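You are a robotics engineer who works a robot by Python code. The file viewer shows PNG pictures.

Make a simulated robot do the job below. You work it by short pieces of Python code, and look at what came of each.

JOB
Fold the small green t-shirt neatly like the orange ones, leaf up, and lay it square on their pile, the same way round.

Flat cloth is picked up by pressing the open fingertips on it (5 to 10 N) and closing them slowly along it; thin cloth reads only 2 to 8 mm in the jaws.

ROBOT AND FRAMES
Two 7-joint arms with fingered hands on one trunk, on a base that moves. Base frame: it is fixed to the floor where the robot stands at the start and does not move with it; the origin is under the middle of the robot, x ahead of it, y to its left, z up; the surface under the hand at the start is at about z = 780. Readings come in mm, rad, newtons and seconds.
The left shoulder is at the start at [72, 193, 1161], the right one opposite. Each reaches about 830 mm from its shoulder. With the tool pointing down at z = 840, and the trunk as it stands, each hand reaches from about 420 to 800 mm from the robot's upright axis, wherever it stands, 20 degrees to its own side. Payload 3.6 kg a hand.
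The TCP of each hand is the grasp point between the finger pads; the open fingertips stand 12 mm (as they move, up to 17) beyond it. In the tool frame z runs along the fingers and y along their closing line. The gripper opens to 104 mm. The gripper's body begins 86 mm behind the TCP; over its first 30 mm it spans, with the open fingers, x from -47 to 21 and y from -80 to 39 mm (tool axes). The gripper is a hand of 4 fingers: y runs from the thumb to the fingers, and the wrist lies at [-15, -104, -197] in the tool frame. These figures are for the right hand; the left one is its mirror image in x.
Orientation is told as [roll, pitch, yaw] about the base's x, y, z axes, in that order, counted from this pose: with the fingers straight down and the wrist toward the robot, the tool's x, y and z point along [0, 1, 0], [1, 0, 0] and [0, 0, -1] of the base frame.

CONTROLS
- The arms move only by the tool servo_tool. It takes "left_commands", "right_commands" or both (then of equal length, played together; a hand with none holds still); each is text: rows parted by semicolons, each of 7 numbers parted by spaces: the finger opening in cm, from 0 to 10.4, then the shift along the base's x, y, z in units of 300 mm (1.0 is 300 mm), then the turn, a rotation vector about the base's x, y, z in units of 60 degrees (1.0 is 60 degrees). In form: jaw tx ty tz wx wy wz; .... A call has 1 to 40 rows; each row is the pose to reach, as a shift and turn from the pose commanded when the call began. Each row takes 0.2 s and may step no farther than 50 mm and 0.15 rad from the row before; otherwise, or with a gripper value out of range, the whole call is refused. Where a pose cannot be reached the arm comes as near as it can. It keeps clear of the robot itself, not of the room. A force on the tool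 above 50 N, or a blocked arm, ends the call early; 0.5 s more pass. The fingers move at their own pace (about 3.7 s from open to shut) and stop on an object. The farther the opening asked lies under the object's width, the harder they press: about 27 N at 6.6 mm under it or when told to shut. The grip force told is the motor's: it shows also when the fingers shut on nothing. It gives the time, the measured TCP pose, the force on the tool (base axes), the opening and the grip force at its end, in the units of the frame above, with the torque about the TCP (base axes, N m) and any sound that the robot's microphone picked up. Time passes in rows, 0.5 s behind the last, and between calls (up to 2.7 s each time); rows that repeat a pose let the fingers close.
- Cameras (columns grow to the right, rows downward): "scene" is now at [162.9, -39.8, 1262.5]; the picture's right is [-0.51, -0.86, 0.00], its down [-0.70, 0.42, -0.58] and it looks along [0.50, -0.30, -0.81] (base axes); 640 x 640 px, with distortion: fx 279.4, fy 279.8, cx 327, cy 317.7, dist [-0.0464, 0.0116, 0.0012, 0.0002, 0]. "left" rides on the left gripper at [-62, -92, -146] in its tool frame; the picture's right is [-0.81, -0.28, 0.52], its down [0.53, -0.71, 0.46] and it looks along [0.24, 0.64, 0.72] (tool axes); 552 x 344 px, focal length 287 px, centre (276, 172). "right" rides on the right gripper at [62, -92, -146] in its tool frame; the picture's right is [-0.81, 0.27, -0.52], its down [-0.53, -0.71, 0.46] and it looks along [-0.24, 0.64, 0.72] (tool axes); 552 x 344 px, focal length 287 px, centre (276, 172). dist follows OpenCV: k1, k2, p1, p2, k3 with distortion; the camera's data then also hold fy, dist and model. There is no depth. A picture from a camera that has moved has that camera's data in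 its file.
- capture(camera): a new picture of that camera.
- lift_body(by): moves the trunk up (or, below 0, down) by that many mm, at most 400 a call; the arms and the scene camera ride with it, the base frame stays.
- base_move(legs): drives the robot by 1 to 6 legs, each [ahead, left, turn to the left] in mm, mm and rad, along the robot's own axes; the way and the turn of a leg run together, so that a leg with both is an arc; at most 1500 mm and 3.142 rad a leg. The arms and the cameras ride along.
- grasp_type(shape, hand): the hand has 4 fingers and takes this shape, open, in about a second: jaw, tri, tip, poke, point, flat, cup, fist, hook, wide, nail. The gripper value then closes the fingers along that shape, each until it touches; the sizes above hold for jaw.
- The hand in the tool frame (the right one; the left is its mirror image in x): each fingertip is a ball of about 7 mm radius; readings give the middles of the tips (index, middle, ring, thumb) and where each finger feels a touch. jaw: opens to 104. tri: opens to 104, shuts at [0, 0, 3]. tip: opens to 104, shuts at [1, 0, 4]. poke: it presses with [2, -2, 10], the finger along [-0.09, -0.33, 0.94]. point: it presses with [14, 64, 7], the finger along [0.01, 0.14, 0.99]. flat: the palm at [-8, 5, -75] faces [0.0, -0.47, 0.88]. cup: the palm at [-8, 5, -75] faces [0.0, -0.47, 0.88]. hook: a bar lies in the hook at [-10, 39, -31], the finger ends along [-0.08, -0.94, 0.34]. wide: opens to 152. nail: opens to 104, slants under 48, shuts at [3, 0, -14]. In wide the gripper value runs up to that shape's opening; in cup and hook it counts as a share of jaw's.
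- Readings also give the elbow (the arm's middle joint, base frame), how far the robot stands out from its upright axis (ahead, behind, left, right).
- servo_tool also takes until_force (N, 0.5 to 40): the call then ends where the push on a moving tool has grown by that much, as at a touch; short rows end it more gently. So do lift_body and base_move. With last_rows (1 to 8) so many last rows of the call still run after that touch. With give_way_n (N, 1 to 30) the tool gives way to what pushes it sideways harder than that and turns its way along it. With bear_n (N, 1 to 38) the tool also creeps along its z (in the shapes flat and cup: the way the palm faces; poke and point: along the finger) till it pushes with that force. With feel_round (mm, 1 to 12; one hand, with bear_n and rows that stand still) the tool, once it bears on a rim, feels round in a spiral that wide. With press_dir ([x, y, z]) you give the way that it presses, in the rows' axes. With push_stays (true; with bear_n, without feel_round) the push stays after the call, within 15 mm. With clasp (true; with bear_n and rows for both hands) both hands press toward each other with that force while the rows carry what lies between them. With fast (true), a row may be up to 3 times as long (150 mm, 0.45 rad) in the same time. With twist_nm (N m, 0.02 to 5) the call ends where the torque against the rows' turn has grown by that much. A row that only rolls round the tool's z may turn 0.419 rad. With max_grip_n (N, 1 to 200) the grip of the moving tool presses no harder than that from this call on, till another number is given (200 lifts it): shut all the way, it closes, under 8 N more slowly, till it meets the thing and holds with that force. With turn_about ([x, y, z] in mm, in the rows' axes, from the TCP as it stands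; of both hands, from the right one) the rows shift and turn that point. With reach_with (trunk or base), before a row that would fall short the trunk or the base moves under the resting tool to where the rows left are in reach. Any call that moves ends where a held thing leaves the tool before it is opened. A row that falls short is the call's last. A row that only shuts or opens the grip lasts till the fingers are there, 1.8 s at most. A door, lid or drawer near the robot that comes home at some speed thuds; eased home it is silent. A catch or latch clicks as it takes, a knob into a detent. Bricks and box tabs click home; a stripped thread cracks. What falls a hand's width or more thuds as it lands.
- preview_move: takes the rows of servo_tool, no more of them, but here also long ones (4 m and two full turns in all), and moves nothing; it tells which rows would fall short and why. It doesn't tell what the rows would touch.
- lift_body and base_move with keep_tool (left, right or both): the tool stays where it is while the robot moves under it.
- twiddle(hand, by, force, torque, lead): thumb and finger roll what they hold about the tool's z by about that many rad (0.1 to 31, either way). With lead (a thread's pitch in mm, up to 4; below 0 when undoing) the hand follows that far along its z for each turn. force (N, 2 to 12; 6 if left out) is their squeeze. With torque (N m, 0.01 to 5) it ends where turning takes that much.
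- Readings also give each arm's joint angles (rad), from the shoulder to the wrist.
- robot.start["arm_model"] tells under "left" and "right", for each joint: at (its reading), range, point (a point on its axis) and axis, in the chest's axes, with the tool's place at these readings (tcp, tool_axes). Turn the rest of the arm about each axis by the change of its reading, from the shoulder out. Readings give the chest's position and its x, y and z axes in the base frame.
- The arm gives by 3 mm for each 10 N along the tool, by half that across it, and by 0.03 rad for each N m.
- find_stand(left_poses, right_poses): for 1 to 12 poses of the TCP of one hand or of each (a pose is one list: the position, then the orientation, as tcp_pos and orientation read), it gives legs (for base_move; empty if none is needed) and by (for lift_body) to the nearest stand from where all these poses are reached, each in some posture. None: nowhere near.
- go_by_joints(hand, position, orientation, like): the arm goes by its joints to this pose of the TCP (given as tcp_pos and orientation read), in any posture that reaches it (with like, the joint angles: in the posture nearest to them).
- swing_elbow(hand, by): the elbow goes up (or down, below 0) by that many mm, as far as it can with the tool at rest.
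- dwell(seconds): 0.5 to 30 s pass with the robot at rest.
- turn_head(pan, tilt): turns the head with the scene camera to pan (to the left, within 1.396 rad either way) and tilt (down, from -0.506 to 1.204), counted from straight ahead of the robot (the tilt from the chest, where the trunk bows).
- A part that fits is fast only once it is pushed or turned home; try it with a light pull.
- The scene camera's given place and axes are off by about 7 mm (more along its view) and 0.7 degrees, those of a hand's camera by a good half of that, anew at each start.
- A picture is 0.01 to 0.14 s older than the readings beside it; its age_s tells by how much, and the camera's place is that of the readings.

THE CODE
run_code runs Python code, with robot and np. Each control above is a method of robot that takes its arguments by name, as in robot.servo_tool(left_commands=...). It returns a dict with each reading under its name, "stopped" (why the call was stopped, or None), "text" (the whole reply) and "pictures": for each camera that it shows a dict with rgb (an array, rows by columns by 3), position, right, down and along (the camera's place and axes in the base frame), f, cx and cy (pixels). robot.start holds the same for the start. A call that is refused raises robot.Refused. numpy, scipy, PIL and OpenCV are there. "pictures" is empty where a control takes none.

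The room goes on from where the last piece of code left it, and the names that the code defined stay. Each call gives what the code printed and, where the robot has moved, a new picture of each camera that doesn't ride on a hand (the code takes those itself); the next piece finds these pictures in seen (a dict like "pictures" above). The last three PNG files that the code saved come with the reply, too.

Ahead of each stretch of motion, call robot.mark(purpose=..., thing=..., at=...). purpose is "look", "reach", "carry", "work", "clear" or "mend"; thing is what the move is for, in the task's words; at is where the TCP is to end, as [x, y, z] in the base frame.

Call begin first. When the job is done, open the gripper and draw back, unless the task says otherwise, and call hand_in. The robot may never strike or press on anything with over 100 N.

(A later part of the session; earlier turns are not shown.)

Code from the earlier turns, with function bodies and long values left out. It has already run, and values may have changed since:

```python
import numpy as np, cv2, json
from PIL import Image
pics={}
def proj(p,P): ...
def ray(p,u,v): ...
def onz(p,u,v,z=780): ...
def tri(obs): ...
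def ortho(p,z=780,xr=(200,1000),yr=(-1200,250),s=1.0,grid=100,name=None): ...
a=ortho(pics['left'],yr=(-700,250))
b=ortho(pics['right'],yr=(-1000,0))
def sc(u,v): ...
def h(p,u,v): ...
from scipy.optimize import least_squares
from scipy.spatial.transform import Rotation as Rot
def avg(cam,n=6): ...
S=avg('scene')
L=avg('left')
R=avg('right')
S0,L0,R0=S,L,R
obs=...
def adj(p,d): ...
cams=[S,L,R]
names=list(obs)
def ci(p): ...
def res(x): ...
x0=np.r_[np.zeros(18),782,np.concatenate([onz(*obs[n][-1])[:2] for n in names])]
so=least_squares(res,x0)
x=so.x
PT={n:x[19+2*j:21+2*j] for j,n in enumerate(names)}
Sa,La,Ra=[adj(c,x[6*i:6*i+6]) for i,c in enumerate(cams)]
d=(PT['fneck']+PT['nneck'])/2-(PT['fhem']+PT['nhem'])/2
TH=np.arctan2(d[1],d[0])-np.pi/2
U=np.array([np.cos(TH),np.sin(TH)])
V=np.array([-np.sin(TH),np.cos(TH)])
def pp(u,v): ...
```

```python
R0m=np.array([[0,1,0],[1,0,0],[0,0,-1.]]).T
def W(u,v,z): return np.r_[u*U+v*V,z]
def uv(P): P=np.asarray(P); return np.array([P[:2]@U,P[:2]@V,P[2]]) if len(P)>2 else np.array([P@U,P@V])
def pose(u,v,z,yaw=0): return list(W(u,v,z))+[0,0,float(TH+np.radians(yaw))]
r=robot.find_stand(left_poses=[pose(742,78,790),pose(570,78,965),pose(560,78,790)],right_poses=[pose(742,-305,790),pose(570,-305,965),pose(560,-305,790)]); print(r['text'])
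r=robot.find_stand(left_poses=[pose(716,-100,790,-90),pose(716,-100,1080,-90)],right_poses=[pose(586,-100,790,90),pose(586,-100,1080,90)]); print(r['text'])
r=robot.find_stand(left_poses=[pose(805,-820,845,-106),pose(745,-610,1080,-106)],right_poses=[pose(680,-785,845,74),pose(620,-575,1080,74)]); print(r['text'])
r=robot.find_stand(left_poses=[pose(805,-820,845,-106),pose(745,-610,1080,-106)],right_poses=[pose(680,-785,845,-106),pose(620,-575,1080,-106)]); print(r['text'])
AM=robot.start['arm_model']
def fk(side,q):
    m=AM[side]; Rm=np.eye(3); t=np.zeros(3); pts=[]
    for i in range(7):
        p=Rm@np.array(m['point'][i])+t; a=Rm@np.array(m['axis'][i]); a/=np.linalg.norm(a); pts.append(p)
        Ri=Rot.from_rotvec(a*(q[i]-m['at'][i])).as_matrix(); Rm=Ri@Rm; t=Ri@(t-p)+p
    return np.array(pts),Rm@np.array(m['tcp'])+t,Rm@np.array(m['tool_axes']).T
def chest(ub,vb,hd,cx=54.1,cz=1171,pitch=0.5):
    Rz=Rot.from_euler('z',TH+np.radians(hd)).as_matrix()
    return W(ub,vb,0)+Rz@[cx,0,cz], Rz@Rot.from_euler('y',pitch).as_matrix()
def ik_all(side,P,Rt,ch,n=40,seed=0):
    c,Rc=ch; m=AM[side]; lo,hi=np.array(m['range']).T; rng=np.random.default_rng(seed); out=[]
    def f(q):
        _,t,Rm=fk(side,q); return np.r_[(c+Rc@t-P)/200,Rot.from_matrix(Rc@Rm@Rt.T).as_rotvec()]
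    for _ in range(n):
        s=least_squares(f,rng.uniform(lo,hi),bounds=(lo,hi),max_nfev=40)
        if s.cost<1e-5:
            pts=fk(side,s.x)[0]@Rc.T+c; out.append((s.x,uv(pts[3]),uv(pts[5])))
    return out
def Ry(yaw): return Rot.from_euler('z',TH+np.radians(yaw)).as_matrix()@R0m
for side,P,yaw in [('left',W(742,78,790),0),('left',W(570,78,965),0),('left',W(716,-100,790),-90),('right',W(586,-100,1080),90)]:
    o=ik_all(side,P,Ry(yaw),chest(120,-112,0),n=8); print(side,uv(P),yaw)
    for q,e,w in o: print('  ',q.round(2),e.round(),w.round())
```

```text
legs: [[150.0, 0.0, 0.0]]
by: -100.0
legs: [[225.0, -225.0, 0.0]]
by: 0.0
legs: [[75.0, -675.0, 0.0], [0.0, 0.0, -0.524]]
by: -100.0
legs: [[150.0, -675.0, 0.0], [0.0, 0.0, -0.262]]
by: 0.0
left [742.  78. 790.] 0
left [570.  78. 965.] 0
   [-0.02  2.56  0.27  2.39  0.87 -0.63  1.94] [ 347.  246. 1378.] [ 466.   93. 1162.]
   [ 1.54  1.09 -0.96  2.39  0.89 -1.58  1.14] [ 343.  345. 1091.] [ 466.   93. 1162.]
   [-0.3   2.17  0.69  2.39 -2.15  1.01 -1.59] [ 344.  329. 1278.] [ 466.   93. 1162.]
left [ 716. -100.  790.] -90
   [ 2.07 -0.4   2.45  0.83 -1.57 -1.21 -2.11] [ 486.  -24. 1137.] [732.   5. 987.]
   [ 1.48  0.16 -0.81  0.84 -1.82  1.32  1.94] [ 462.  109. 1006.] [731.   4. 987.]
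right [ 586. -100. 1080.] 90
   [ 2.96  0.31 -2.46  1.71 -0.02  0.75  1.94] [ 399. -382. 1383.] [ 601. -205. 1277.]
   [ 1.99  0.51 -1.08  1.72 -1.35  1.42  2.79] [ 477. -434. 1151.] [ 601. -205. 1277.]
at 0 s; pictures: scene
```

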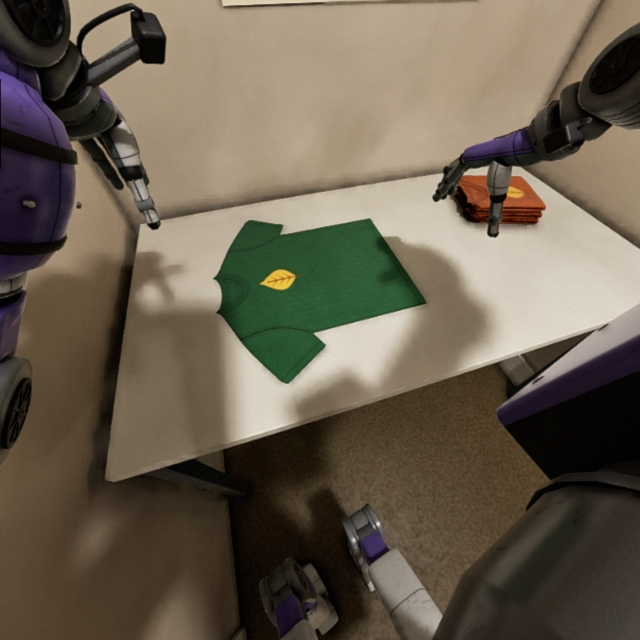

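```python
last=robot.start
def show(r,keys=('tcp_pos','orientation','force','width','grip_force','elbow')):
    global last; last=r
    print('t',r.get('time_s'),'stopped',r.get('stopped'))
    for s in('left','right'):
        if s+'_tcp_pos' in r:
            print(s,'uvz',uv(r[s+'_tcp_pos']).round(1),'ori',r[s+'_orientation'],'F',r[s+'_force'],'w',r[s+'_width'],'g',r[s+'_grip_force'],'elb',uv(r[s+'_elbow']).round(),'q',r[s+'_joint angles'])
    for k in('robot x, y, heading','stands out','chest position'):
        if k in r: print(k,r[k],end='; ')
    print()
def leg_to(ub,vb,hd):
    x,y,h0=last['robot x, y, heading']; T=W(ub,vb,0)[:2]-[x,y]; th=TH+np.radians(hd)-h0
    d=Rot.from_euler('z',-h0).as_matrix()[:2,:2]@T
    M=np.eye(2) if abs(th)<1e-4 else np.array([[np.sin(th),-(1-np.cos(th))],[1-np.cos(th),np.sin(th)]])/th
    return [*map(float,np.linalg.solve(M,d)),float(th)]
lg=leg_to(130,-250,0); print(lg)
robot.mark(purpose='reach',thing='green t-shirt',at=[float(a) for a in W(742,-305,830)])
r=robot.base_move(legs=[lg]); print(r['text']); show(r)
S1=avg('scene'); R1=avg('right'); L1=avg('left')
Image.fromarray(S1['rgb']).resize((1280,1280),Image.BICUBIC).save('s.png')
Image.fromarray(np.vstack([L1['rgb'],R1['rgb']])).resize((1104,1376),Image.BICUBIC).save('r.png')
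```

```text
[101.73844096289453, -265.2201443943493, -0.2375061317688737]
time_s: 3.0
left_tcp_pos: [637.2, -407.0, 1064.6]
left_orientation: [0.0, 0.0, -0.227]
left_force: [-0.1, -0.2, 0.8]
left_wrist_torque: [0.05, 0.04, 0.02]
left_width: 103.8
left_grip_force: 0.1
left_shape: jaw
left_fingertips: [[-6.8, 57.7, 3.0], [10.8, 58.5, 3.2], [28.3, 60.2, 0.3], [0.0, -59.2, 2.7]]
left_joint angles: [1.667, 0.03, -0.658, 1.616, 0.365, -2.002, 0.738]
left_elbow: [472.0, -173.0, 1060.0]
right_tcp_pos: [363.3, -799.4, 997.1]
right_orientation: [0.0, -0.002, -0.227]
right_force: [0.2, 0.3, 0.1]
right_wrist_torque: [-0.05, 0.03, -0.02]
right_width: 103.8
right_grip_force: 0.1
right_shape: jaw
right_fingertips: [[6.0, 57.7, 2.2], [-11.5, 59.4, 3.9], [-27.9, 58.2, 0.5], [-0.3, -58.7, 1.6]]
right_joint angles: [0.555, 2.4, -0.689, 2.072, -0.463, 0.178, 2.634]
right_elbow: [58.1, -695.0, 1380.0]
trunk travel left (down, up): [-395.0, 141.0]
robot x, y, heading: [73.3, -271.0, -0.226]
stands out: [660.0, 260.0, 260.0, 540.0]
chest position: [124.4, -281.4, 1171.0]
chest axes: [[0.8552, -0.1975, -0.4792], [0.2247, 0.9744, -0.0005], [0.4671, -0.1072, 0.8777]]
head pan, tilt: [-0.541, 0.953]
t 3.0 stopped None
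left uvz [ 716.3 -242.1 1064.6] ori [0.0, 0.0, -0.227] F [-0.1, -0.2, 0.8] w 103.8 g 0.1 elb [ 500.  -55. 1060.] q [1.667, 0.03, -0.658, 1.616, 0.365, -2.002, 0.738]
right uvz [ 544.6 -688.8  997.1] ori [0.0, -0.002, -0.227] F [0.2, 0.3, 0.1] w 103.8 g 0.1 elb [ 223. -661. 1380.] q [0.555, 2.4, -0.689, 2.072, -0.463, 0.178, 2.634]
robot x, y, heading [73.3, -271.0, -0.226]; stands out [660.0, 260.0, 260.0, 540.0]; chest position [124.4, -281.4, 1171.0];
at 3 s; pictures: scene, s.png, r.png
```

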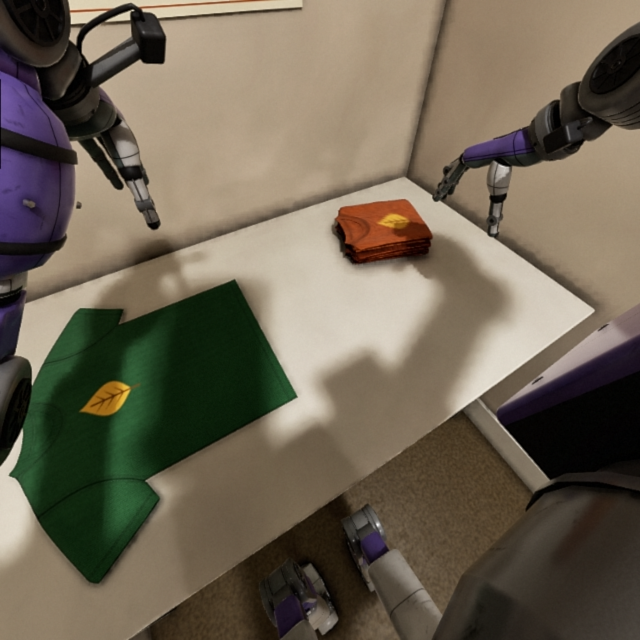

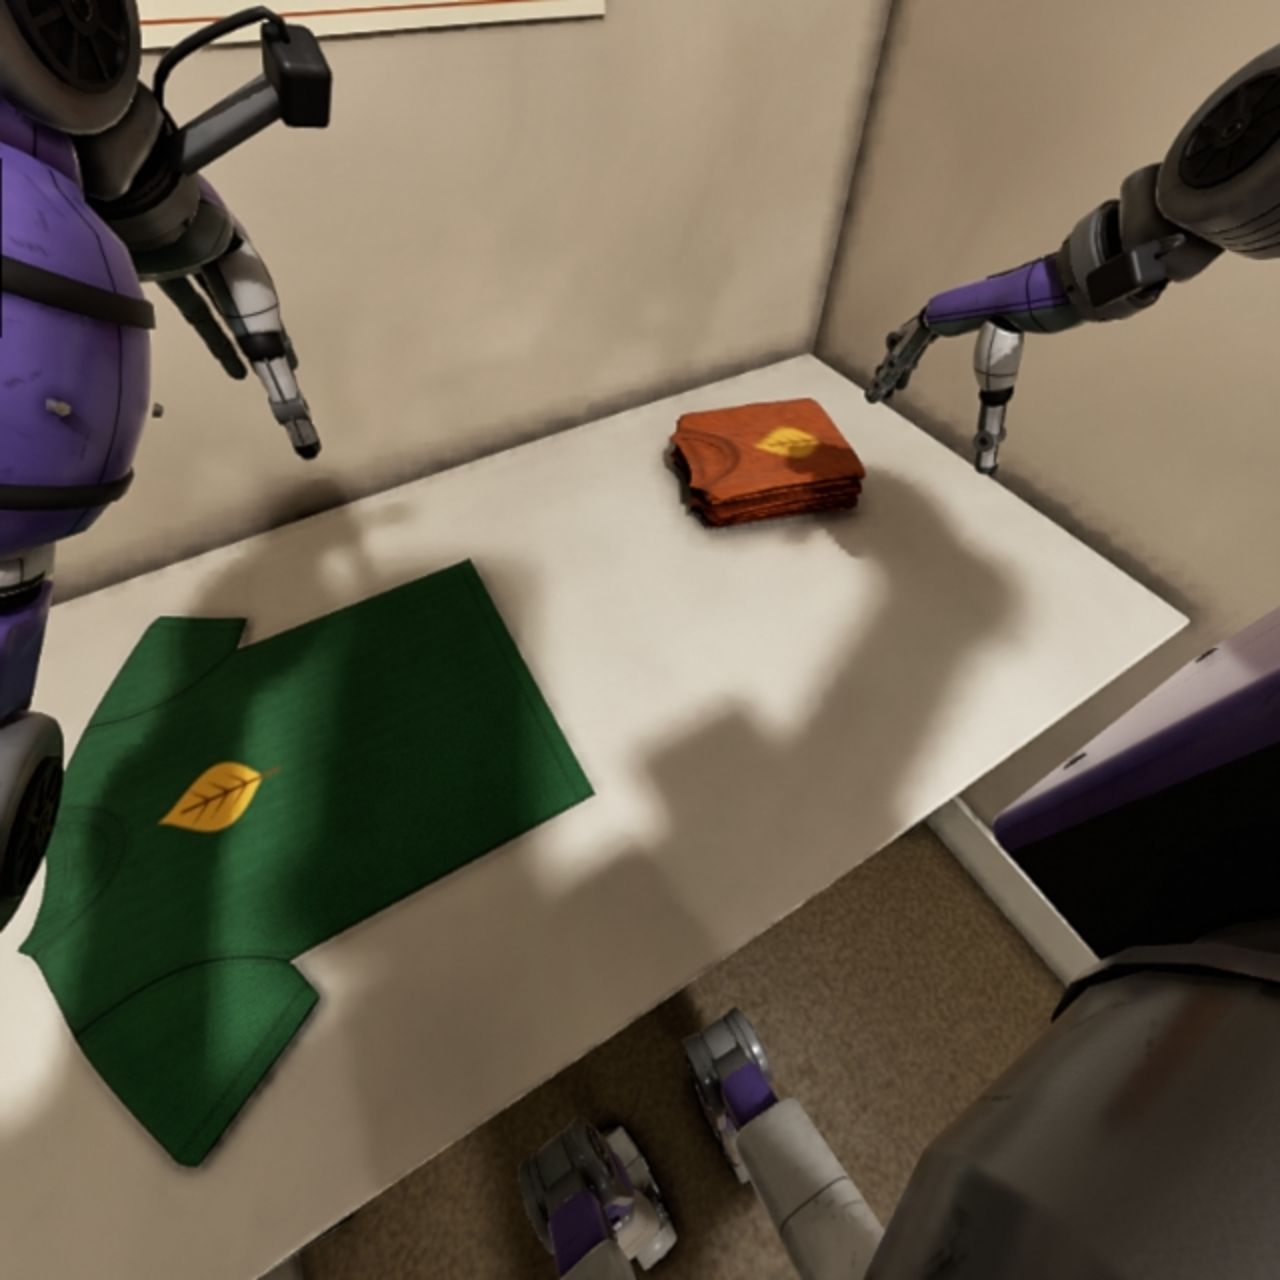

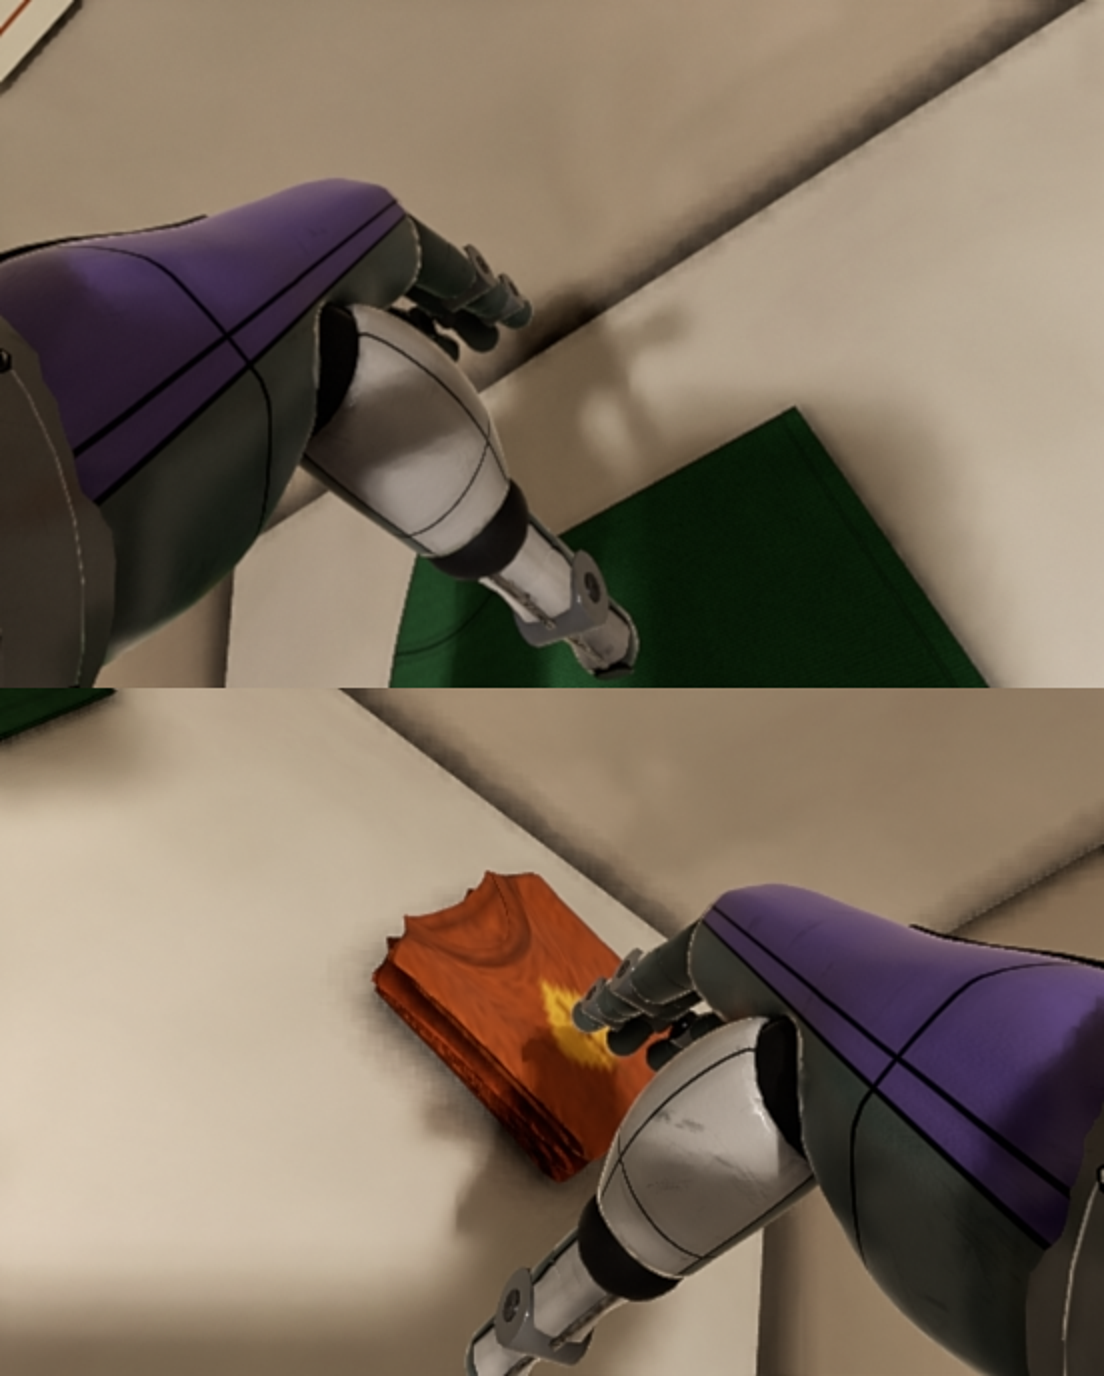

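```python
def zoom(p,box,k,g=0.7):
    im=(255*(p['rgb']/255.)**g).astype(np.uint8)
    return Image.fromarray(im).crop(box).resize(((box[2]-box[0])*k,(box[3]-box[1])*k),Image.BICUBIC)
zoom(S1,(325,185,445,275),12).save('a.png')
zoom(R1,(175,80,335,255),7).save('b.png')
```

```text
at 3 s; pictures: a.png, b.png
```

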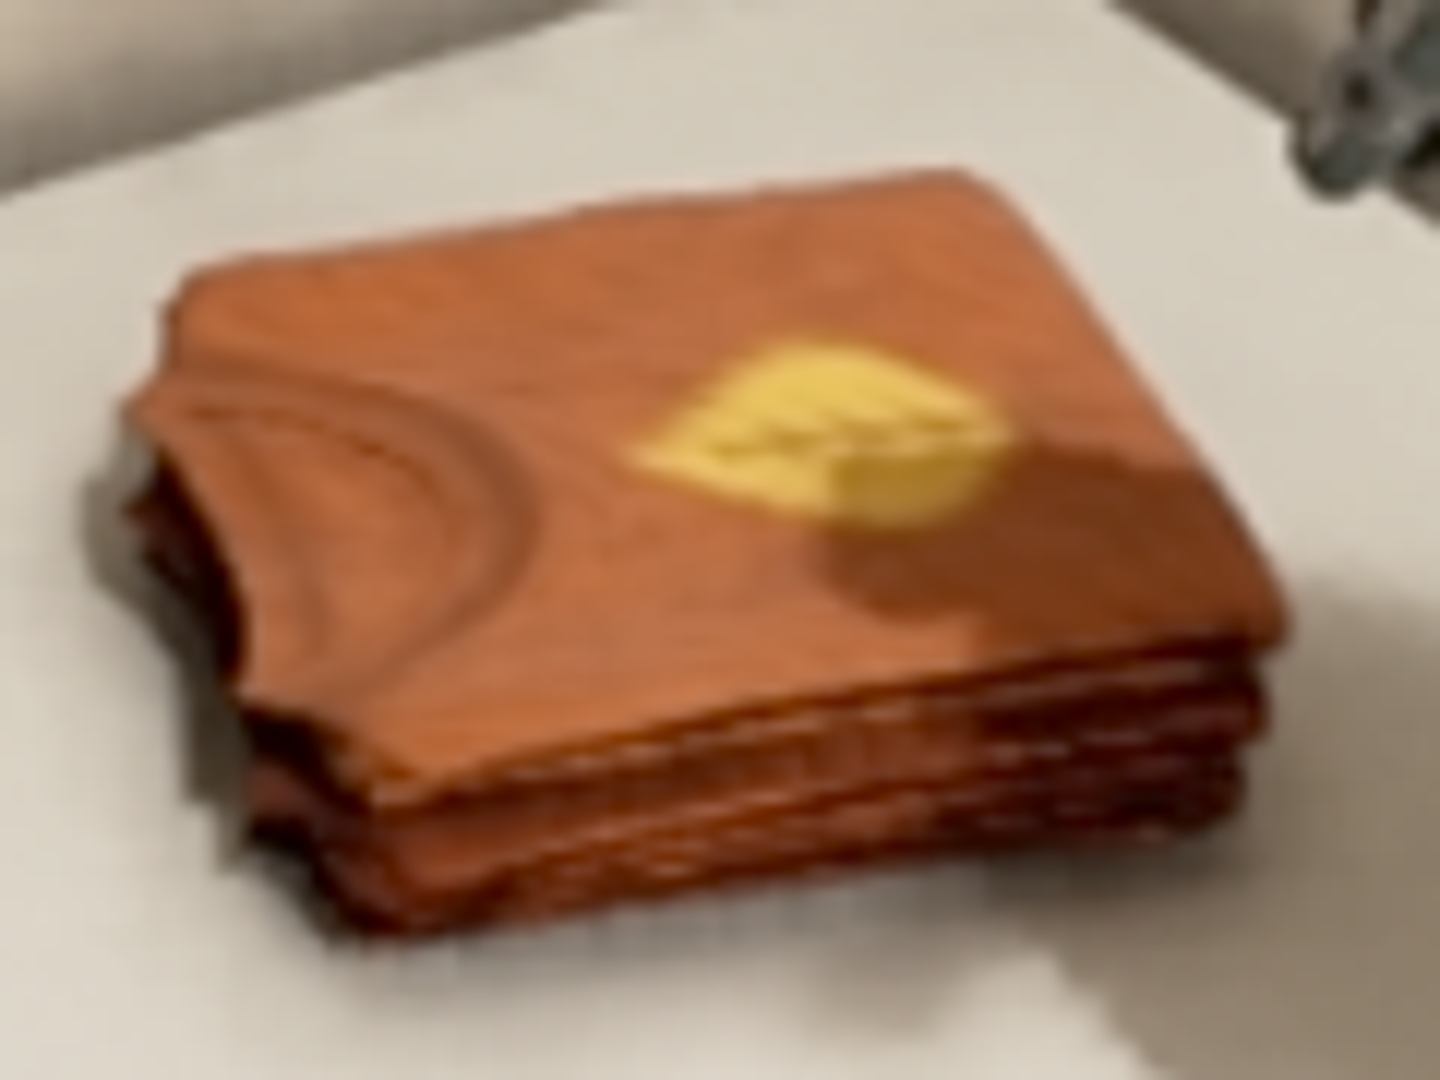

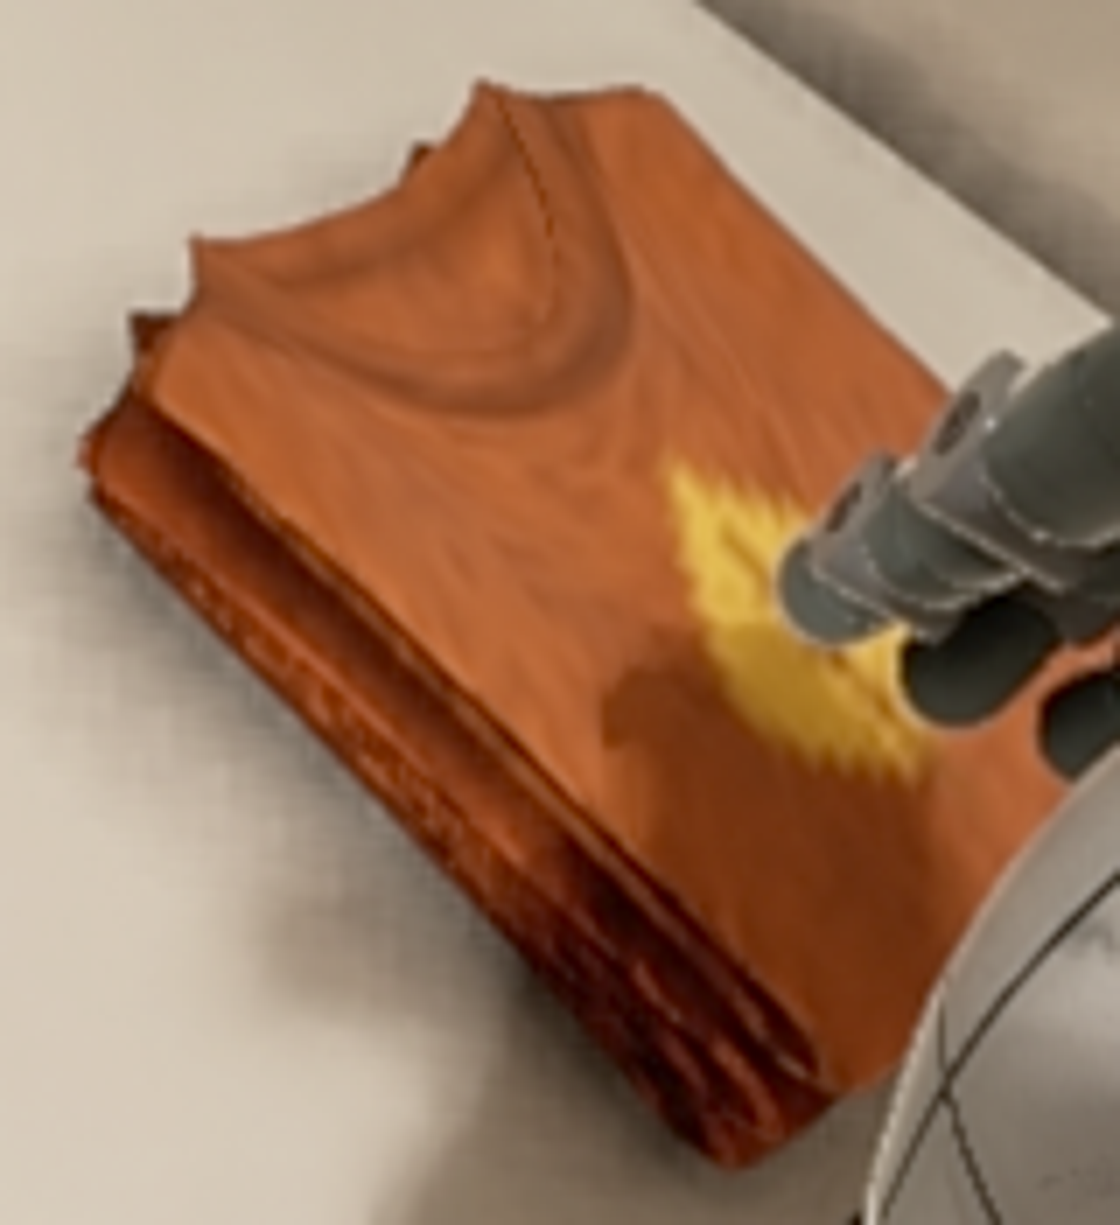

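```python
def adjc(p,d):
    B=np.array([p['right'],p['down'],p['along']]).T; u_,_,vt=np.linalg.svd(B); B=u_@vt
    q=dict(p); q['position']=np.asarray(p['position'])+B@d[:3]; B2=B@Rot.from_rotvec(d[3:]).as_matrix()
    q['right'],q['down'],q['along']=B2.T; return q
def z_(u,v,x0,y0,k): return (x0+(u+.5)/k-.5,y0+(v+.5)/k-.5)
O=[]  # name, cam, pic, u, v
cn={0:'scene',1:'left',2:'right'}
for n in obs:
    for p,u,v in obs[n]: O.append((n,cn[ci(p)],cams[ci(p)],u,v))
for n,(u,v) in {'ntip':(588,764),'nsl':(708,647),'narm':(671,609)}.items(): O.append((n,'scene',S0,*sc(u,v)[1:]))
for n,(u,v) in {'leaf':(158,824),'stem':(279,769),'fsl':(247,618),'farm':(238,649),'fhem':(470,558),'nhem':(595,794),'nneck':(18,949),'ftip':(160,616),'ntip':(191,1168),'nsl':(319,997),'narm':(291,961)}.items(): O.append((n,'scene',S1,*z_(u,v,0,0,2)))
O.append(('fhem','left',L1,*z_(795,406,0,0,2)))
for n,(u,v) in {'Pfn':(120,410),'Pnn':(237,692),'Pleaf':(622,457),'Pnsh':(372,800),'Pfsh':(195,268),'Pnr':(1290,635),'Pfr':(975,168)}.items(): O.append((n,'scene',S1,*z_(u,v,325,185,12)))
for n,(u,v) in {'Pfn':(481,78),'Pnn':(192,236),'Pleaf':(668,455),'Pnsh':(150,392),'Pfsh':(650,86),'Pnr':(845,1100)}.items(): O.append((n,'right',R1,*z_(u,v,175,80,7)))
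for n,(u,v) in {'Pnr':(1135,515),'Pfr':(912,236)}.items(): O.append((n,'scene',S0,*pp(u,v)))
nm=sorted({o[0] for o in O}); idx={'scene':0,'left':1,'right':2}
def res2(x):
    r=[];z=x[18]
    for n,c,p,u,v in O:
        j=nm.index(n); P=x[19+3*j:22+3*j]
        r+=list((proj(adjc(p,x[6*idx[c]:6*idx[c]+6]),P)-[u,v])/(1.0 if n[0]=='P' else 0.6))
    for j,n in enumerate(nm):
        if n[0]!='P': r.append((x[21+3*j]-z+(2 if n=='corner' else 0))/0.3)
    r.append((x[21+3*nm.index('Pfr')]-x[21+3*nm.index('Pnr')])/2)
    for i,s in enumerate([1,.55,.55]): r+=list(x[6*i:6*i+3]/(5*s))+list(x[6*i+3:6*i+6]/(0.008*s))
    r.append((z-782)/4); return r
x0=np.r_[np.zeros(18),782,np.concatenate([[onz(o[2],o[3],o[4],830 if n[0]=='P' else 782) for o in O if o[0]==n][0] for n in nm])]
so=least_squares(res2,x0); x=so.x; print(so.cost,x[:18].reshape(3,6),x[18])
CAL={c:x[6*i:6*i+6].copy() for c,i in idx.items()}
PT={n:uv(x[19+3*j:22+3*j]) for j,n in enumerate(nm)}
for n in nm: print(n,PT[n].round(1))
def cal(p,c): return adjc(p,CAL[c])
def orth(p,z=782,ur=(350,1000),vr=(-500,250),s=1.5,grid=50,name=None,g=0.7):
    us=np.arange(ur[1],ur[0],-1/s); vs=np.arange(vr[1],vr[0],-1/s); Vv,Uu=np.meshgrid(vs,us)
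    P=np.concatenate([Uu[...,None]*U+Vv[...,None]*V,np.full(Uu.shape+(1,),z)],-1)
    q=np.nan_to_num(proj(p,P),nan=-10).astype(np.float32)
    im=cv2.remap((255*(p['rgb']/255.)**g).astype(np.uint8),q[...,0],q[...,1],cv2.INTER_CUBIC)
    if grid:
        ov=im.copy()
        for a in range(int(np.ceil(ur[0]/grid))*grid,ur[1]+1,grid): r=int(round((ur[1]-a)*s)); cv2.line(ov,(0,r),(im.shape[1],r),(0,200,255),1)
        for a in range(int(np.ceil(vr[0]/grid))*grid,vr[1]+1,grid): c=int(round((vr[1]-a)*s)); cv2.line(ov,(c,0),(c,im.shape[0]),(0,200,255),1)
        im=cv2.addWeighted(im,0.7,ov,0.3,0)
        for a in range(int(np.ceil(ur[0]/grid))*grid,ur[1]+1,grid): cv2.putText(im,str(a),(2,int(round((ur[1]-a)*s))-2),0,0.45,(0,0,255),1)
        for a in range(int(np.ceil(vr[0]/grid))*grid,vr[1]+1,grid): cv2.putText(im,str(a),(int(round((vr[1]-a)*s))+2,12),0,0.45,(0,0,255),1)
    if name: Image.fromarray(im).save(name)
    return im
zt=np.mean([PT[n][2] for n in nm if n[0]=='P']); print('top',zt)
Image.fromarray(np.hstack([orth(cal(S1,'scene'),zt,(620,920),(-900,-560),2.5),orth(cal(R1,'right'),zt,(620,920),(-900,-560),2.5)])).save('a.png')
orth(cal(S1,'scene'),name='b.png')
for q in [(1190,620),(808,353)]: print('table corner',uv(onz(cal(S1,'scene'),*z_(*q,0,0,2),780)))
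for q in [(925,825),(1060,980)]: print('skirting',uv(onz(cal(S1,'scene'),*z_(*q,0,0,2),0)))
```

```text
20.554158349409448 [[ 2.586 -6.36   1.596  0.011 -0.005 -0.001]
 [ 3.415  1.023 -0.636 -0.002  0.002 -0.   ]
 [-1.768 -3.248  1.084  0.005  0.002 -0.002]] 784.6809293180771
Pfn [ 844.6 -618.9  832.1]
Pfr [ 824.7 -840.7  834.2]
Pfsh [ 869.7 -653.3  841.5]
Pleaf [ 769.9 -697.9  838. ]
Pnn [ 749.4 -590.   831.8]
Pnr [ 656.3 -785.6  834.2]
Pnsh [ 716.  -601.2  823.7]
corner [995.6 320.5 782.7]
farm [816.1 -62.6 784.6]
fhem [ 815.7 -325.6  784.7]
fneck [701.  123.5 784.7]
fsl [855.  -78.6 784.8]
ftip [911.9  13.7 784.6]
leaf [648.2  20.7 784.7]
narm [479.3 -66.2 784.7]
nhem [ 482.6 -327.9  784.7]
nneck [593.1 122.5 784.7]
nsl [444.1 -81.1 784.7]
ntip [387.7  11.2 784.6]
stem [648.3 -84.  784.8]
top 833.6369510218839
table corner [ 326.219 -998.566  780.   ]
table corner [1004.441 -996.442  780.   ]
skirting [  337.116 -1010.725     0.   ]
skirting [  -23.834 -1018.953     0.   ]
at 3 s; pictures: a.png, b.png
```

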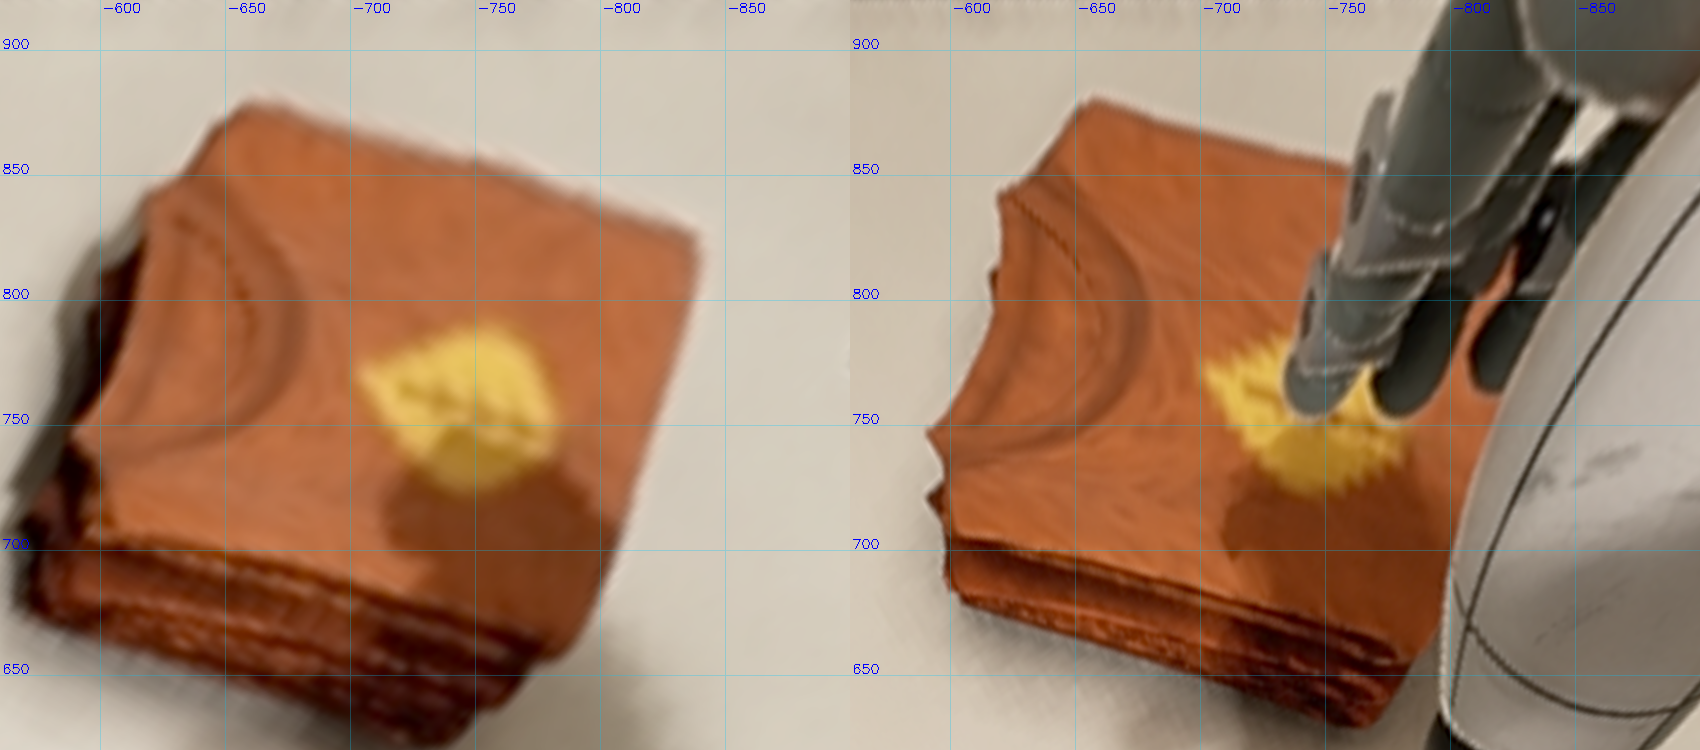

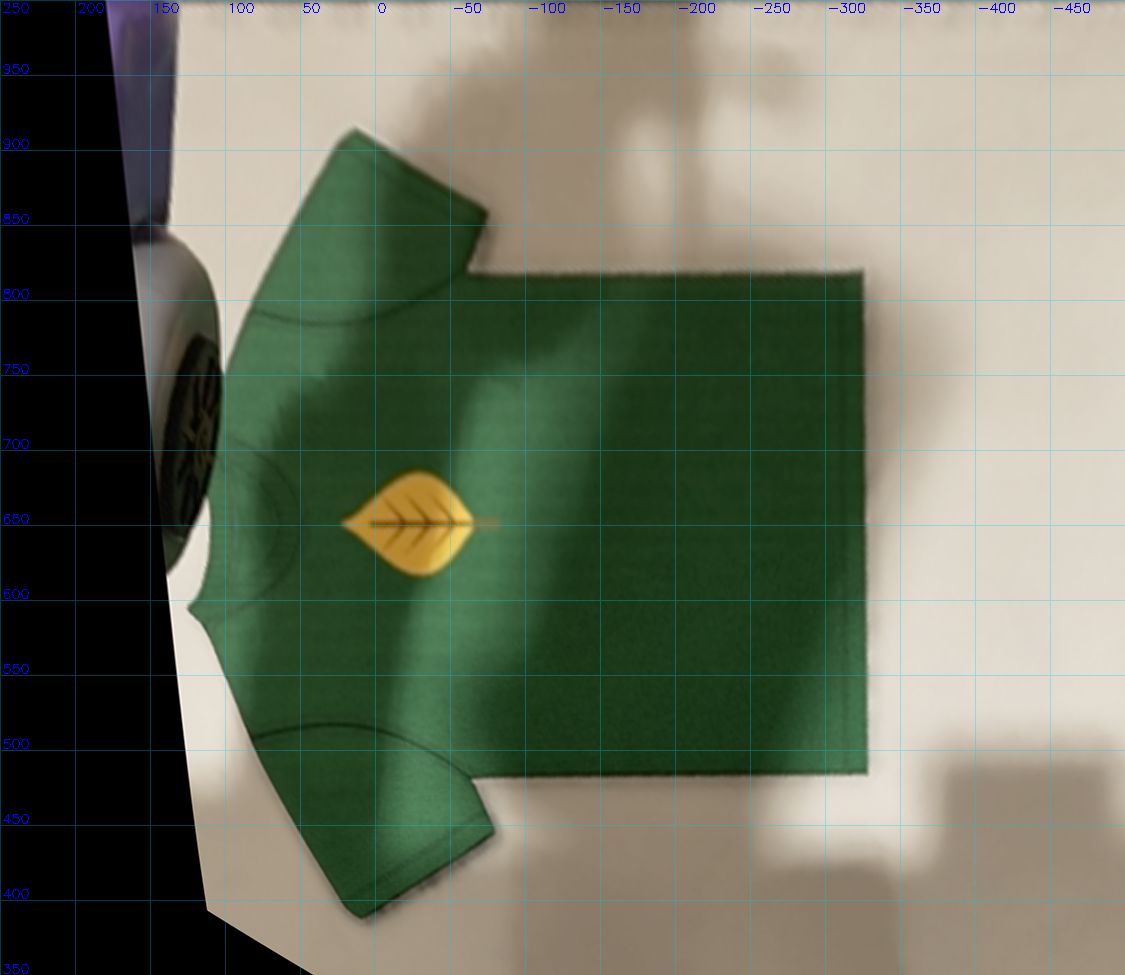

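```python
from scipy.interpolate import PchipInterpolator
def Rof(o): return Rot.from_euler('xyz',o).as_matrix()@R0m
CMD={}; JAW={'left':10.4,'right':10.4}
def sync(r=None):
    r=r or last
    for s in('left','right'): CMD[s]=(np.array(r[s+'_tcp_pos'],float),Rof(r[s+'_orientation']))
def rows_of(side,seq):
    p0,Rr=CMD[side]; out=[]
    for P,Rm,j in seq:
        w=Rot.from_matrix(Rm@Rr.T).as_rotvec()/np.radians(60); t=(np.asarray(P)-p0)/300
        out.append(' '.join(f'{a:.5f}' for a in [j,*t,*w]))
    return '; '.join(out)
def path(side,wps,n,ease=True):
    # wps: (fraction, uvz, R, jaw cm); starts from the commanded pose
    p0,Rr=CMD[side]; ts=[0]+[w[0] for w in wps]
    X=[np.r_[p0,0,0,0,JAW[side]]]+[np.r_[W(*w[1]),Rot.from_matrix(w[2]@Rr.T).as_rotvec(),w[3]] for w in wps]
    f=PchipInterpolator(ts,np.array(X)); s=np.arange(1,n+1)/n
    if ease: s=0.35*s+0.65*(3*s**2-2*s**3)
    return [(x[:3],Rot.from_rotvec(x[3:6]).as_matrix()@Rr,float(np.clip(x[6],0,10.4))) for x in f(s)]
def play(l=None,r=None,preview=False,resync=False,**kw):
    a={}
    if l: a['left_commands']=rows_of('left',l)
    if r: a['right_commands']=rows_of('right',r)
    if preview: print(robot.preview_move(**a)['text']); return
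    res=robot.servo_tool(**a,**kw); show(res)
    for s,q in(('left',l),('right',r)):
        if q: CMD[s]=(np.array(q[-1][0]),q[-1][1]); JAW[s]=q[-1][2]
    if resync or res['stopped']: sync(res)
    return res
sync()
l=path('left',[(0.6,(742,20,915),Ry(0),6),(1,(742,76,825),Ry(0),4.2)],16)
r=path('right',[(0.6,(690,-400,905),Ry(0),6),(1,(742,-303,825),Ry(0),4.2)],16)
print(max(np.linalg.norm(np.diff([q[0] for q in r],axis=0),axis=1)),max(np.linalg.norm(np.diff([q[0] for q in l],axis=0),axis=1)))
play(l,r,preview=True)
```

```text
43.5470983077888 39.93937783645411
right hand would fall short: row 14, 15, 16 (row 14: joint 1, 2 at its end (1 is at the shoulder); short by 14.0 mm and 0.0 rad; another posture of the arm reaches the last pose; with reach_with the robot looks for a place from which the rows are in reach)
left fingertips at the last pose, as now bent (base frame): [[794.0, -125.0, 822.0], [799.0, -109.0, 821.0], [804.0, -92.0, 825.0], [681.0, -91.0, 823.0]]
right fingertips at the last pose, as now bent (base frame): [[705.0, -481.0, 821.0], [702.0, -498.0, 820.0], [698.0, -514.0, 824.0], [590.0, -459.0, 823.0]]
at 3 s; pictures: scene
```

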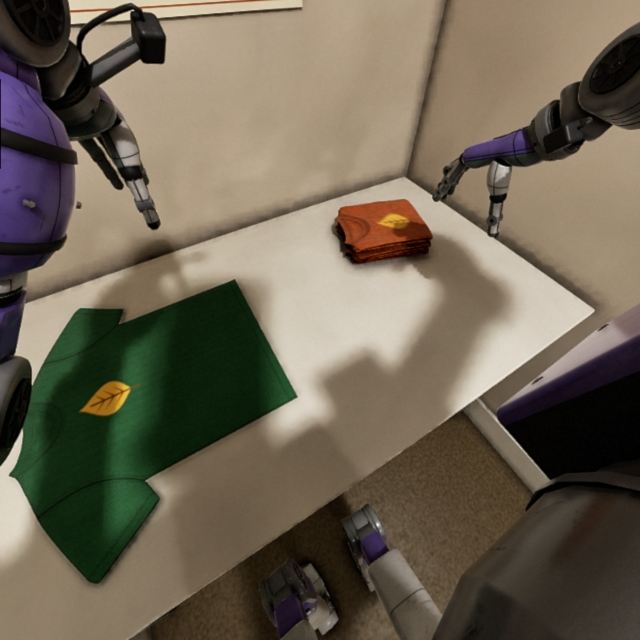

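```python
def chest_now(r=None):
    r=r or last; return np.array(r['chest position']),np.array(r['chest axes']).T
def ik_near(side,P,Rt,ch,q0,w=0.01):
    c,Rc=ch; lo,hi=np.array(AM[side]['range']).T
    def f(q):
        _,t,Rm=fk(side,q); return np.r_[(c+Rc@t-P)/100,Rot.from_matrix(Rc@Rm@Rt.T).as_rotvec()*2,w*(q-q0)]
    s=least_squares(f,np.clip(q0,lo+1e-3,hi-1e-3),bounds=(lo,hi)); pts=fk(side,s.x)[0]@Rc.T+c
    return s.x,np.linalg.norm(s.fun[:6]).round(3),uv(pts[3]).round(),uv(pts[5]).round()
ch=chest_now()
q0=np.array([1.5,0.4,-0.7,1.3,0.8,-1.2,0.7])
for P,y in [((700,-380,910),0),((742,-303,790),0),((570,-303,965),0),((556,-303,790),0),((586,-102,790),90),((586,-102,1080),90),((586,-102,790),-90),((586,-102,1080),-90)]:
    print(P,y,*ik_near('right',W(*P),Ry(y),ch,q0))
for P,y in [((742,76,790),0),((570,76,965),0),((556,76,790),0),((712,-102,790),-90),((712,-102,1080),-90)]:
    print('L',P,y,*ik_near('left',W(*P),Ry(y),ch,q0))
qa=np.array(last['right_joint angles']); qb=ik_near('right',W(700,-380,910),Ry(0),ch,q0)[0]
for s in np.linspace(0,1,9):
    pts,t,Rm=fk('right',qa+(qb-qa)*s); print(uv(ch[0]+ch[1]@t).round(),uv(ch[0]+ch[1]@pts[3]).round(),(ch[1]@Rm)[:,2].round(2))
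```

```text
(700, -380, 910) 0 [ 1.363  0.652 -0.825  1.919  0.589 -1.572  0.87 ] 0.0 [ 423. -605. 1007.] [ 596. -395. 1107.]
(742, -303, 790) 0 [ 1.292  0.373 -0.969  1.509  0.338 -1.303  0.898] 0.0 [ 435. -523.  963.] [ 638. -318.  987.]
(570, -303, 965) 0 [ 1.517  0.552 -0.999  2.364  0.674 -2.007  1.309] 0.0 [ 456. -575. 1029.] [ 466. -318. 1162.]
(556, -303, 790) 0 [ 0.968  0.57  -1.043  2.215  0.112 -1.639  1.15 ] 0.0 [ 349. -581.  922.] [ 452. -318.  987.]
(586, -102, 790) 90 [ 1.337  0.148 -1.122  1.46   1.113 -1.157 -0.519] 0.0 [ 450. -452.  962.] [ 601. -206.  987.]
(586, -102, 1080) 90 [ 1.802  0.024 -0.818  1.557  1.361 -1.649 -0.202] 0.0 [ 515. -417. 1098.] [ 601. -206. 1277.]
(586, -102, 790) -90 [ 1.635 -0.401 -1.57   0.839  0.957 -1.994  2.819] 0.158 [ 457. -283. 1045.] [562. -18. 994.]
(586, -102, 1080) -90 [ 2.604 -0.401 -1.899  0.957  2.06  -2.007  2.772] 0.157 [ 449. -284. 1294.] [ 562.  -18. 1281.]
L (742, 76, 790) 0 [ 1.19   0.83  -0.756  1.443  0.76  -0.978  0.437] 0.0 [ 359.  169. 1001.] [638.  91. 987.]
L (570, 76, 965) 0 [ 0.694  0.959  0.143  2.303  0.928 -1.669  0.499] 0.0 [261. 208. 994.] [ 466.   91. 1162.]
L (556, 76, 790) 0 [ 0.924  1.416 -0.986  2.16   0.505 -0.807  1.105] 0.0 [ 242.  255. 1102.] [452.  91. 987.]
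L (712, -102, 790) -90 [ 1.372  0.389 -0.644  0.999  1.341 -1.478 -1.328] 0.0 [442.  55. 989.] [727.   2. 987.]
L (712, -102, 1080) -90 [ 1.83   0.386 -0.534  1.121  1.465 -1.92  -0.919] 0.0 [ 493.   58. 1116.] [ 727.    2. 1277.]
[ 544. -689.  997.] [ 223. -660. 1380.] [-0. -0. -1.]
[ 598. -686.  997.] [ 210. -702. 1327.] [ 0.28 -0.01 -0.96]
[ 643. -688.  995.] [ 209. -731. 1265.] [ 0.47 -0.06 -0.88]
[ 677. -685.  984.] [ 222. -746. 1202.] [ 0.55 -0.12 -0.82]
[ 704. -667.  961.] [ 248. -746. 1141.] [ 0.55 -0.16 -0.82]
[ 722. -625.  933.] [ 285. -730. 1087.] [ 0.47 -0.14 -0.87]
[ 731. -557.  909.] [ 330. -701. 1046.] [ 0.35 -0.08 -0.93]
[ 725. -471.  900.] [ 377. -658. 1019.] [ 0.18 -0.02 -0.98]
[ 700. -380.  910.] [ 423. -605. 1007.] [-0.  0. -1.]
at 3 s; pictures: none, as the robot has not moved
```

```python
def mark(p,t,uvz): robot.mark(purpose=p,thing=t,at=[float(a) for a in W(*uvz)])
mark('reach','green t-shirt',(742,-303,797))
show(robot.turn_head(pan=0.3,tilt=1.0))
show(robot.go_by_joints(hand='right',position=[float(a) for a in W(700,-380,910)],orientation=[0,0,float(TH)],like=[float(a) for a in qb]))
sync()
l=path('left',[(0.6,(742,20,915),Ry(0),6),(1,(742,76,820),Ry(0),4.2)],14)
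r=path('right',[(0.6,(730,-322,862),Ry(0),6),(1,(742,-303,820),Ry(0),4.2)],14)
play(l,r,preview=True)
res=play(l,r)
def look(z=783,**kw):
    global S,L,R
    S=avg('scene',3);L=avg('left',2);R=avg('right',2)
    g=lambda p:(255*(p['rgb']/255.)**0.65).astype(np.uint8)
    Image.fromarray(np.hstack([g(L),g(R)])).resize((1932,602),Image.BICUBIC).save('h.png')
    Image.fromarray(g(S)).resize((1280,1280),Image.BICUBIC).save('s.png')
look()
print(res['left_fingertips'],res['right_fingertips'])
```

```text
t 4.6 stopped None
left uvz [ 716.9 -243.  1064.3] ori [0.0, 0.0, -0.227] F [-0.1, 0.0, 0.3] w 103.8 g 0.1 elb [ 500.  -56. 1060.] q [1.667, 0.03, -0.658, 1.616, 0.365, -2.0, 0.738]
right uvz [ 545.1 -689.6  996.5] ori [0.0, 0.0, -0.227] F [0.2, 0.1, -0.3] w 103.8 g 0.1 elb [ 223. -661. 1380.] q [0.555, 2.4, -0.689, 2.072, -0.463, 0.178, 2.634]
robot x, y, heading [73.4, -271.3, -0.226]; stands out [660.0, 260.0, 260.0, 540.0]; chest position [124.9, -282.5, 1171.0]; 
t 8.4 stopped None
left uvz [ 716.8 -243.1 1064.3] ori [0.0, 0.0, -0.227] F [-0.1, -0.3, 0.4] w 103.8 g 0.0 elb [ 500.  -56. 1060.] q [1.665, 0.03, -0.658, 1.616, 0.365, -2.0, 0.738]
right uvz [ 700.3 -380.4  910.3] ori [-0.002, -0.002, -0.241] F [0.2, -0.1, -0.2] w 103.8 g 0.1 elb [ 423. -604. 1005.] q [1.356, 0.646, -0.813, 1.922, 0.581, -1.578, 0.862]
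robot x, y, heading [73.4, -271.3, -0.226]; stands out [660.0, 260.0, 260.0, 440.0]; chest position [124.8, -282.5, 1171.2]; 
every row is in reach
left fingertips at the last pose, as now bent (base frame): [[793.0, -124.0, 817.0], [798.0, -107.0, 816.0], [803.0, -91.0, 820.0], [681.0, -90.0, 818.0]]
right fingertips at the last pose, as now bent (base frame): [[705.0, -480.0, 817.0], [702.0, -497.0, 816.0], [698.0, -513.0, 820.0], [590.0, -458.0, 818.0]]
t 11.7 stopped None
left uvz [741.5  76.2 820. ] ori [0.0, 0.0, -0.243] F [-0.7, -0.4, 0.5] w 42.0 g 0.1 elb [357. 149. 975.] q [1.093, 0.728, -0.461, 1.503, 0.681, -1.164, 0.298]
right uvz [ 742.  -302.7  819.5] ori [-0.002, -0.003, -0.241] F [0.1, 0.3, 0.1] w 41.8 g 0.1 elb [ 443. -527.  971.] q [1.326, 0.382, -0.951, 1.567, 0.367, -1.379, 0.89]
robot x, y, heading [73.4, -271.3, -0.226]; stands out [680.0, 260.0, 460.0, 360.0]; chest position [124.9, -282.4, 1170.7]; 
[[-6.0, 27.8, 3.3], [10.8, 28.6, 4.2], [27.2, 28.9, 0.8], [-0.2, -28.3, 2.9]] [[5.6, 27.6, 3.6], [-11.5, 27.6, 4.3], [-27.5, 29.3, -0.1], [-0.5, -28.8, 3.1]]
at 12 s; pictures: scene, h.png, s.png
```

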